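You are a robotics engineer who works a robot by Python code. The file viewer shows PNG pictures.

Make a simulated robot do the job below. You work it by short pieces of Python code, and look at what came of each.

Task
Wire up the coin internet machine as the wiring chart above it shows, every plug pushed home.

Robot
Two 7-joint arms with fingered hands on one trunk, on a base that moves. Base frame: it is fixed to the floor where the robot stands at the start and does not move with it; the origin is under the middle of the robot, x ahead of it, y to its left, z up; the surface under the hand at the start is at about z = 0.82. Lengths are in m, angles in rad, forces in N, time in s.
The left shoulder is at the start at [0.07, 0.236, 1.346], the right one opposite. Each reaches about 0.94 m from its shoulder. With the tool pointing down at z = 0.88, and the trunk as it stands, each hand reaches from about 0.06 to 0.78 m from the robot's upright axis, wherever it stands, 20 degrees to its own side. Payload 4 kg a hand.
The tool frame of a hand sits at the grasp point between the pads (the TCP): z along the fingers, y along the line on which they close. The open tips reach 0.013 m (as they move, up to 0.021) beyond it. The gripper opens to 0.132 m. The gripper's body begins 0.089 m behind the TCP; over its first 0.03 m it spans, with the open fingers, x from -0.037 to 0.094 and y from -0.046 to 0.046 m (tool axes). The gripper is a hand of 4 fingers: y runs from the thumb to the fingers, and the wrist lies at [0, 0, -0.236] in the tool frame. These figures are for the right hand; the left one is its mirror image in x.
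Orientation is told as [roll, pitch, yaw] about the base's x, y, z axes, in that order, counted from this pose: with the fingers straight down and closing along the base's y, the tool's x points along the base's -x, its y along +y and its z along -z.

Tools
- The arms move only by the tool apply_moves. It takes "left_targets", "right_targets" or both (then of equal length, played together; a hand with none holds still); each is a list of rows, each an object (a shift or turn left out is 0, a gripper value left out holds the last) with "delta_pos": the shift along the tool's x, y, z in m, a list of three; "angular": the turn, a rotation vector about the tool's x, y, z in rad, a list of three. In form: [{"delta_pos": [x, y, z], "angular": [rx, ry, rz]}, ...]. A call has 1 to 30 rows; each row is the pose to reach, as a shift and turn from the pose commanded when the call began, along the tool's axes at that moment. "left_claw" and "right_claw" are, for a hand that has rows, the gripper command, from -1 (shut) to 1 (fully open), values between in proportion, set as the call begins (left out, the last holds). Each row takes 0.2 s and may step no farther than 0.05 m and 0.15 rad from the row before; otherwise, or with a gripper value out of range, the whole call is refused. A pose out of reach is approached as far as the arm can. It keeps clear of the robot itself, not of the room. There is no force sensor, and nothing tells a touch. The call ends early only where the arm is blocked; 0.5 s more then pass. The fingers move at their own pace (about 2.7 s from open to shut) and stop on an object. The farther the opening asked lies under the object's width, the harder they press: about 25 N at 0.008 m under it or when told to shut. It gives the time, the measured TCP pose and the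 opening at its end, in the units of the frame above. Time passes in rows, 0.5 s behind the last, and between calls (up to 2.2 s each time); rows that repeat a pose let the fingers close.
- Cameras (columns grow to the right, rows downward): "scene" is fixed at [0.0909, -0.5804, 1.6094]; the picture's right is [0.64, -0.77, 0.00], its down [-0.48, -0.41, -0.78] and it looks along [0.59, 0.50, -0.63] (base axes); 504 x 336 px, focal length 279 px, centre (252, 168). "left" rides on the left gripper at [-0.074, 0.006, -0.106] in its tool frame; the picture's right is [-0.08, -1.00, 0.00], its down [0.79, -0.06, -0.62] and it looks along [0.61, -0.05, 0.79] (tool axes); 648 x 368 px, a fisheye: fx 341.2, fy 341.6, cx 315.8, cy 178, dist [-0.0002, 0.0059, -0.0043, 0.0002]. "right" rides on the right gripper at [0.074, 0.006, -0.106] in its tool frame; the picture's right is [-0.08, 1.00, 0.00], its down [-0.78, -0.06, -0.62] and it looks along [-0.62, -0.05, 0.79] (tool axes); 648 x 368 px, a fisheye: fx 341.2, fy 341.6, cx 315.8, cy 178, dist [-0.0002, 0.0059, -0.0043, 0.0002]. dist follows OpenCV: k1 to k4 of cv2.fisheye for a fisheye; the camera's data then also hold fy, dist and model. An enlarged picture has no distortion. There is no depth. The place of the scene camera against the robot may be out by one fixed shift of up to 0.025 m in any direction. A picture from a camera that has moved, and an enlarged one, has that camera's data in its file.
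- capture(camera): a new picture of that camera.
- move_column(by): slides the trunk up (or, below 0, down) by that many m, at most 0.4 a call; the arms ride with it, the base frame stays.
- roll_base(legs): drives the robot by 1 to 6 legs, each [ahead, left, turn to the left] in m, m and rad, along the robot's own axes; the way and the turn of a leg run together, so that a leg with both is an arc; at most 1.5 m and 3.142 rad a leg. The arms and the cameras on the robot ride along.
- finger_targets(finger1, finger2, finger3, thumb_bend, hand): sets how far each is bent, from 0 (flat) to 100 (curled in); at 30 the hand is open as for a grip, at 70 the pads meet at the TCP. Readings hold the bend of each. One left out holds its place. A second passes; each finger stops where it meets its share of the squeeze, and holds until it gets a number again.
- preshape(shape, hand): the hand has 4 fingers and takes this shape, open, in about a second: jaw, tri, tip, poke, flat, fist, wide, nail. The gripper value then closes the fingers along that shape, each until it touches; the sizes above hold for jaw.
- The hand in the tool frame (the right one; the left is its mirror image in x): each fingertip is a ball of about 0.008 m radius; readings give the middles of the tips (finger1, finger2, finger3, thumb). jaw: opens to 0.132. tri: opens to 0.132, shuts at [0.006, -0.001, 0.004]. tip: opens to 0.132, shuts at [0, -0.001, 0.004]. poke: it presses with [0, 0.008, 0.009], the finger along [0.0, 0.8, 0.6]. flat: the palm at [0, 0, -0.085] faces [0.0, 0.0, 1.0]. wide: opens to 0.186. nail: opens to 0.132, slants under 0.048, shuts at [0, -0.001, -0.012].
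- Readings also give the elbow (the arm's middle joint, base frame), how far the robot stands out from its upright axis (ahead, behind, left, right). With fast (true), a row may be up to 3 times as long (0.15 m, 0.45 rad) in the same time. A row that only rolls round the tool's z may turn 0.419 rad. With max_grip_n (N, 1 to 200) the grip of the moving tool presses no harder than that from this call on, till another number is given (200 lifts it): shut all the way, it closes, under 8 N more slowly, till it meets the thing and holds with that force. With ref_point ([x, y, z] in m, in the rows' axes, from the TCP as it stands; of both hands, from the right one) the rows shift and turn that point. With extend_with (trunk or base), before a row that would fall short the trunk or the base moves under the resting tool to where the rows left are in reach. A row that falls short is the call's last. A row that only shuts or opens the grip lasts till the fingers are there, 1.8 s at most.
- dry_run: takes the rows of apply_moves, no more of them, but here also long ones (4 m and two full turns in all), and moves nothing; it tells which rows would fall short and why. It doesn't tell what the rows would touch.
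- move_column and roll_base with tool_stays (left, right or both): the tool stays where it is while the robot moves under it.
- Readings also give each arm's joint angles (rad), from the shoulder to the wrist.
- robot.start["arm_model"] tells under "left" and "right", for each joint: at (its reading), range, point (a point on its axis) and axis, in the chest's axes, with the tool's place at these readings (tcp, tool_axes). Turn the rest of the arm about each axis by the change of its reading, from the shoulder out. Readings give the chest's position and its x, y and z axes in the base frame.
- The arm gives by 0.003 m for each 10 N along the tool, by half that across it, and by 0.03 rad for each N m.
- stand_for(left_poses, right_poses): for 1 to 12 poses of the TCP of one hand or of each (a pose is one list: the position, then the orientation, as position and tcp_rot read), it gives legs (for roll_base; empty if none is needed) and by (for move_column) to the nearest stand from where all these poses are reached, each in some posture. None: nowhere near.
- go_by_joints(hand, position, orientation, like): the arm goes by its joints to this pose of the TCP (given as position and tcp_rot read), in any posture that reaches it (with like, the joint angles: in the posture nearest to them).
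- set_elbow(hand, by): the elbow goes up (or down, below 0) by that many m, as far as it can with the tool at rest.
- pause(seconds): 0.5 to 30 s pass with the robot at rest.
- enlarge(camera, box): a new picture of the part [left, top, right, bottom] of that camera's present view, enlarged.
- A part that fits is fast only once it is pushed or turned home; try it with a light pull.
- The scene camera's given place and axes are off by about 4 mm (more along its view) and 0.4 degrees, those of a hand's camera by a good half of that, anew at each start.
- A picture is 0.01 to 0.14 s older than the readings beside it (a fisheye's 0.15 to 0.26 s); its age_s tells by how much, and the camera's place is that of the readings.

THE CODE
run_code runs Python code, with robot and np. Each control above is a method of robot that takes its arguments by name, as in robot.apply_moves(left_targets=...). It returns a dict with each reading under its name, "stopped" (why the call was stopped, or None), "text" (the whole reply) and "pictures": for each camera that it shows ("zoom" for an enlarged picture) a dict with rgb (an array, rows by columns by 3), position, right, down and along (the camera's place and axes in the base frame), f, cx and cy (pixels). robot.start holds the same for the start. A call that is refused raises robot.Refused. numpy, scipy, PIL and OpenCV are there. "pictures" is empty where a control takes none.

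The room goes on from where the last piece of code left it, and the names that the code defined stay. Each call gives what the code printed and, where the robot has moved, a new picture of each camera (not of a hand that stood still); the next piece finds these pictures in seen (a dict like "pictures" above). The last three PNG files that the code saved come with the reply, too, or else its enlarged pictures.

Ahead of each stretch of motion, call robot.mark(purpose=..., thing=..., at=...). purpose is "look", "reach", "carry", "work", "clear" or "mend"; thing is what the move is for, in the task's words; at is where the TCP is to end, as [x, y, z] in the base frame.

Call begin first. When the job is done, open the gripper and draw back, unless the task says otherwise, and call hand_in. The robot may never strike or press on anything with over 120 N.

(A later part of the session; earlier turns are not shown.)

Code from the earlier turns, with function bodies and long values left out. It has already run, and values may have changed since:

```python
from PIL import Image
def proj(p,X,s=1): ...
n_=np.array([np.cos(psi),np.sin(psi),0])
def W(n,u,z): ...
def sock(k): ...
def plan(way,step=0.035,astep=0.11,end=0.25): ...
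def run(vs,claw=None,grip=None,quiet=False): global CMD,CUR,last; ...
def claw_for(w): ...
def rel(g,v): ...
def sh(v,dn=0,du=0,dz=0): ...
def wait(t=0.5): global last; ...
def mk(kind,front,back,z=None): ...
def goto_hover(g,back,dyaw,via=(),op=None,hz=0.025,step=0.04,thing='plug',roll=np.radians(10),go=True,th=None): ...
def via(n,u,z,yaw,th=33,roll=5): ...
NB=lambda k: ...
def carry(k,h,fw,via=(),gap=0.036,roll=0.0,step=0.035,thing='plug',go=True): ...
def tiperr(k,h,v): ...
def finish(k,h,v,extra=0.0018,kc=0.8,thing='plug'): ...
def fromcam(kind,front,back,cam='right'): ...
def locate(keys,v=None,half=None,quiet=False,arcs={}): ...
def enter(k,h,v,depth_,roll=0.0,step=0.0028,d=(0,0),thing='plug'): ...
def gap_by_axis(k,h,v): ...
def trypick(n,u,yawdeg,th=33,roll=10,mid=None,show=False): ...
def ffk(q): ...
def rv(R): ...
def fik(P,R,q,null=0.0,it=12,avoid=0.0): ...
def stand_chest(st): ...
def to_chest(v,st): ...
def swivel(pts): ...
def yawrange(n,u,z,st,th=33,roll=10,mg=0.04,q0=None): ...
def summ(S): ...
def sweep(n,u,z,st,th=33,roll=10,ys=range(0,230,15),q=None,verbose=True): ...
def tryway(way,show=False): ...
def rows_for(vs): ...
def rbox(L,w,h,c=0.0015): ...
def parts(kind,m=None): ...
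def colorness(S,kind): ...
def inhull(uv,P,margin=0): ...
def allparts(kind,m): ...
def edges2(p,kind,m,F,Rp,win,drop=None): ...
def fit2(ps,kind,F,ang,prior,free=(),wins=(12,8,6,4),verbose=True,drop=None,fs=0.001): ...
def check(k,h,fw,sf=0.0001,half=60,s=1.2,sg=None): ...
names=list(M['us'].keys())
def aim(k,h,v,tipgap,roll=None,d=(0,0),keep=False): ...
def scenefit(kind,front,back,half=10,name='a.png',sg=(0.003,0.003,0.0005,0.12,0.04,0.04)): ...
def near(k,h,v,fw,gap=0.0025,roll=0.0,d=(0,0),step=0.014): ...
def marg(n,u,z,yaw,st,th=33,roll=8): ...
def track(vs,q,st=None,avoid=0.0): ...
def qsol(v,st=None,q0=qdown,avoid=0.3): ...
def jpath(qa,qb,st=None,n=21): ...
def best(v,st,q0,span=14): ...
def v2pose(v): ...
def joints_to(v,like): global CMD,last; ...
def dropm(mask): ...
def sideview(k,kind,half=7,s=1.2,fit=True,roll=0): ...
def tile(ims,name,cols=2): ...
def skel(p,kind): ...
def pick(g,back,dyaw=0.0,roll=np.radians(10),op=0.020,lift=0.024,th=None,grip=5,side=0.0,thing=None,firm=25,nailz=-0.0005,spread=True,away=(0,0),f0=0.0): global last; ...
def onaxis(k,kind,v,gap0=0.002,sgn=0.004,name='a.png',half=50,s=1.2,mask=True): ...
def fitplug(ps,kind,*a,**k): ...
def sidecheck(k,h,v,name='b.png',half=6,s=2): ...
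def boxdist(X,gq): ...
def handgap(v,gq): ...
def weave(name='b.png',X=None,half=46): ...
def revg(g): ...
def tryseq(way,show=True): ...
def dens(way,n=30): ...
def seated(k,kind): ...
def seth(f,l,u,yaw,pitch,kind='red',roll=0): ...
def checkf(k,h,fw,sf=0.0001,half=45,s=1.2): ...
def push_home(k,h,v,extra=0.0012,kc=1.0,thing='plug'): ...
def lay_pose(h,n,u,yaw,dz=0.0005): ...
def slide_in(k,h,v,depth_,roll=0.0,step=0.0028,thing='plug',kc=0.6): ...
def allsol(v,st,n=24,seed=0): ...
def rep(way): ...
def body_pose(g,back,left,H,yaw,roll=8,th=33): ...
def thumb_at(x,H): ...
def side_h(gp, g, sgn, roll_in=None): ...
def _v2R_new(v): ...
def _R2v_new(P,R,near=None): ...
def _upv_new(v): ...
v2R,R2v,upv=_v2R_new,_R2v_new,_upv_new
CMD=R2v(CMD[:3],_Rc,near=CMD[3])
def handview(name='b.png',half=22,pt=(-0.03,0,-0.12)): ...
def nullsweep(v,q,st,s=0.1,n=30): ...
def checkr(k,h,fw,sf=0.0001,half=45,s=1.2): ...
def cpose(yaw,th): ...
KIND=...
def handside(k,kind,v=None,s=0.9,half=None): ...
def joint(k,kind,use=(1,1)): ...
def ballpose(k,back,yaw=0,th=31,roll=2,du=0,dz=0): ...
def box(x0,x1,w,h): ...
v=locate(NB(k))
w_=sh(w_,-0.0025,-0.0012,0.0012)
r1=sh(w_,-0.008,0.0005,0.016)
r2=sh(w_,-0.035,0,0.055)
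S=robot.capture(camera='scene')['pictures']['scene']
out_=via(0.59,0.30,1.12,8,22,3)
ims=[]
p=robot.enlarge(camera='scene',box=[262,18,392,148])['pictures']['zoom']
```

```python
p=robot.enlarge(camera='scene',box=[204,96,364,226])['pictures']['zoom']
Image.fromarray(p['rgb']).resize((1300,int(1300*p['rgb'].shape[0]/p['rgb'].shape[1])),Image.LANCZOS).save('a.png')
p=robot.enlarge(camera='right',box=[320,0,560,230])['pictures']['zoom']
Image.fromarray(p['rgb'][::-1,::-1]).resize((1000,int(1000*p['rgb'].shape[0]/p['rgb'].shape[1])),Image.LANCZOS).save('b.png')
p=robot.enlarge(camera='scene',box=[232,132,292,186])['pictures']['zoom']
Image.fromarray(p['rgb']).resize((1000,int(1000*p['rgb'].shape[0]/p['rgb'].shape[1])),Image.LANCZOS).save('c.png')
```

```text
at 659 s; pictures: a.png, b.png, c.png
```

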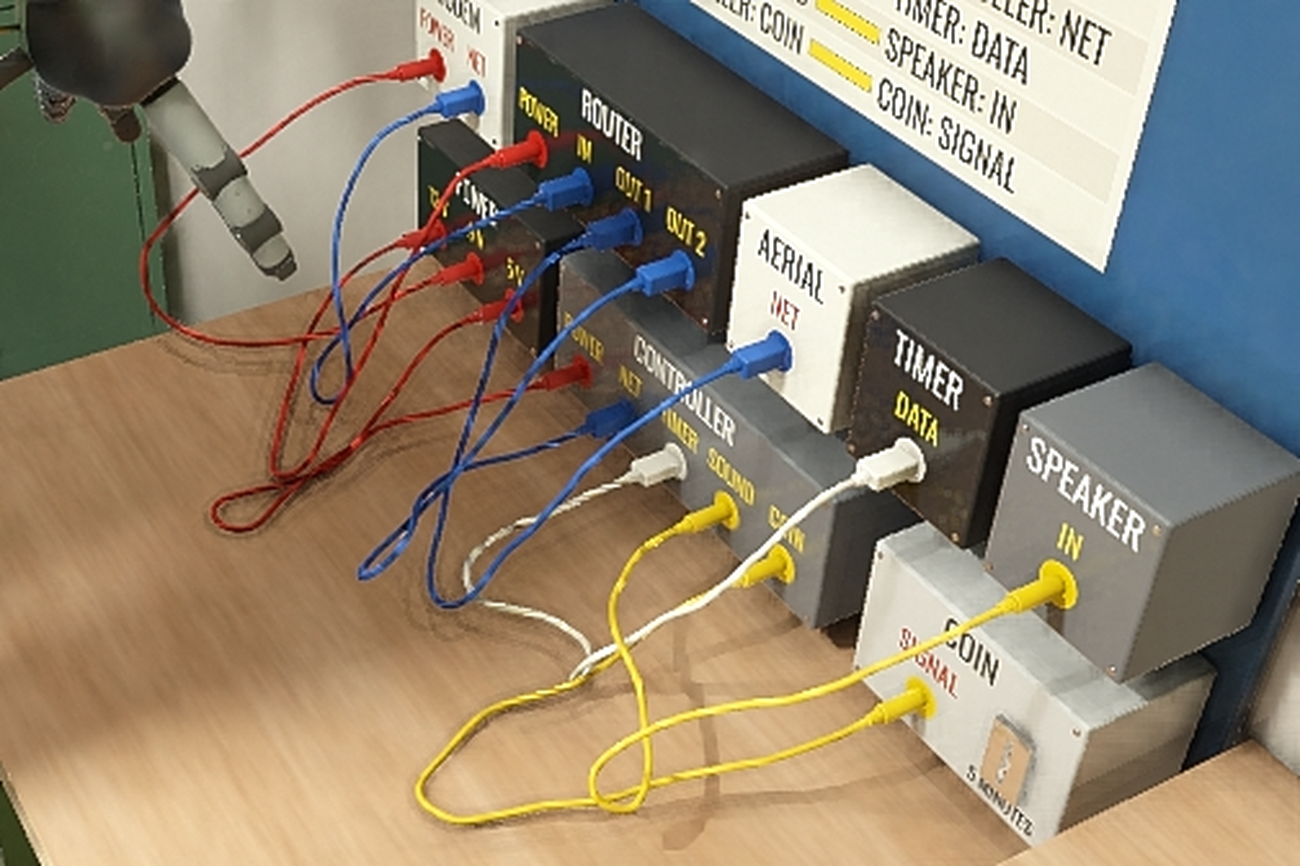

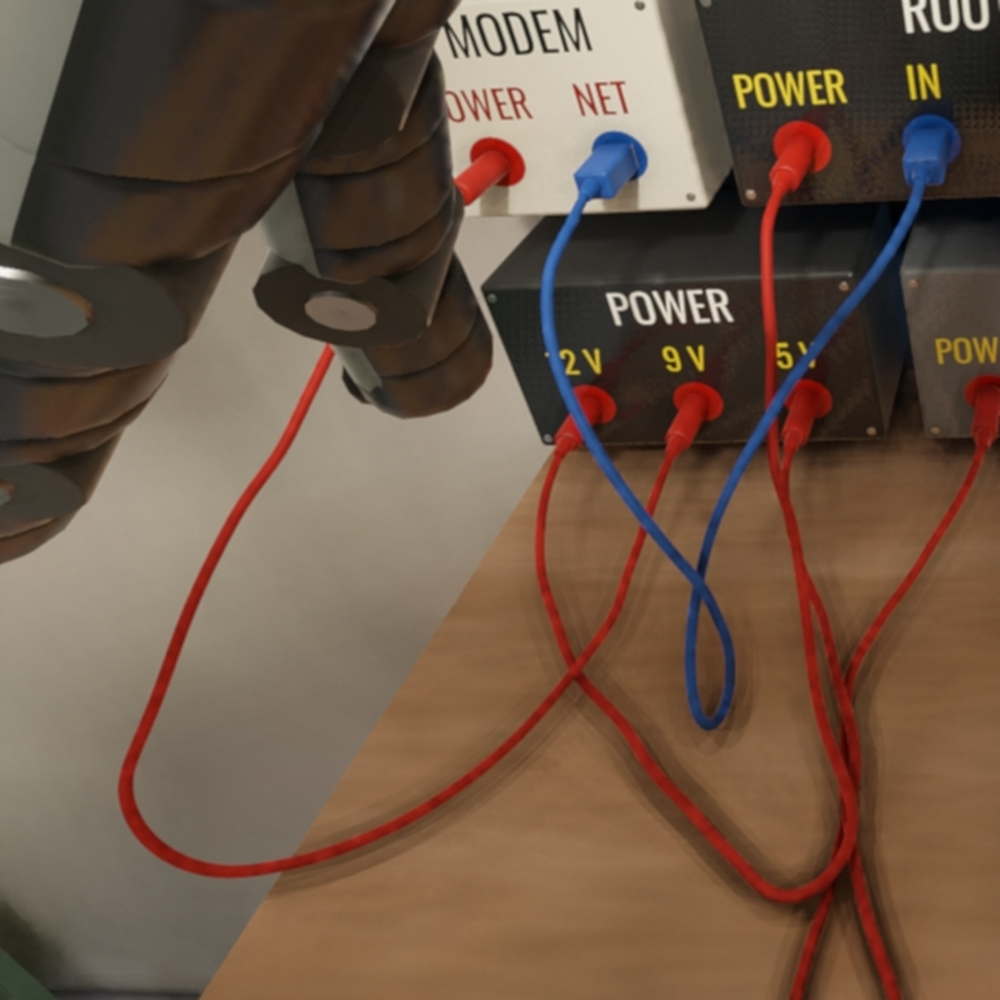

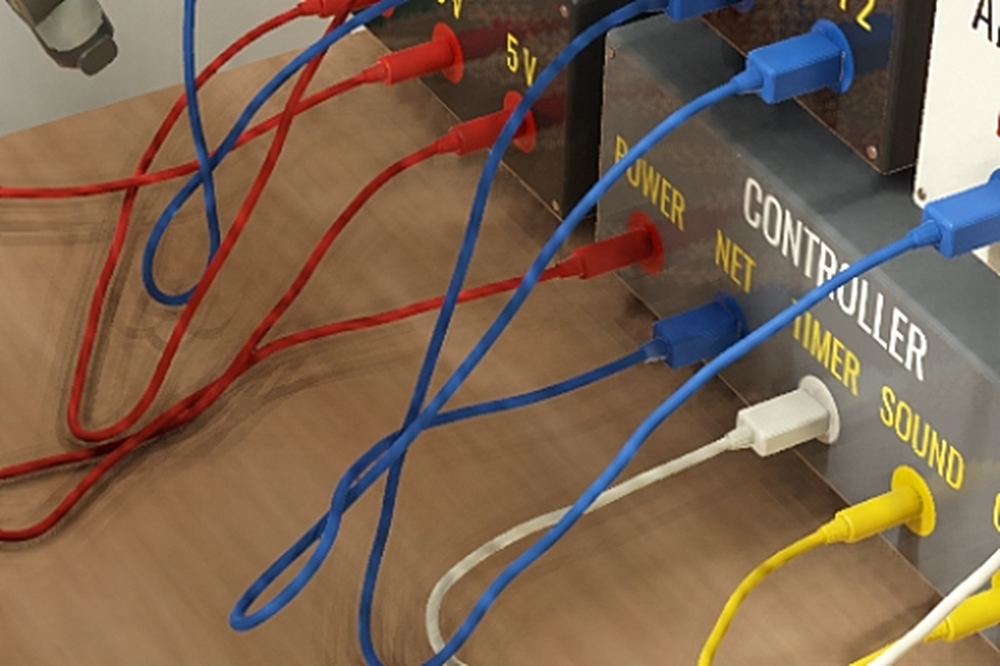

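Request:
hand_in()

```text
Handed in.
```

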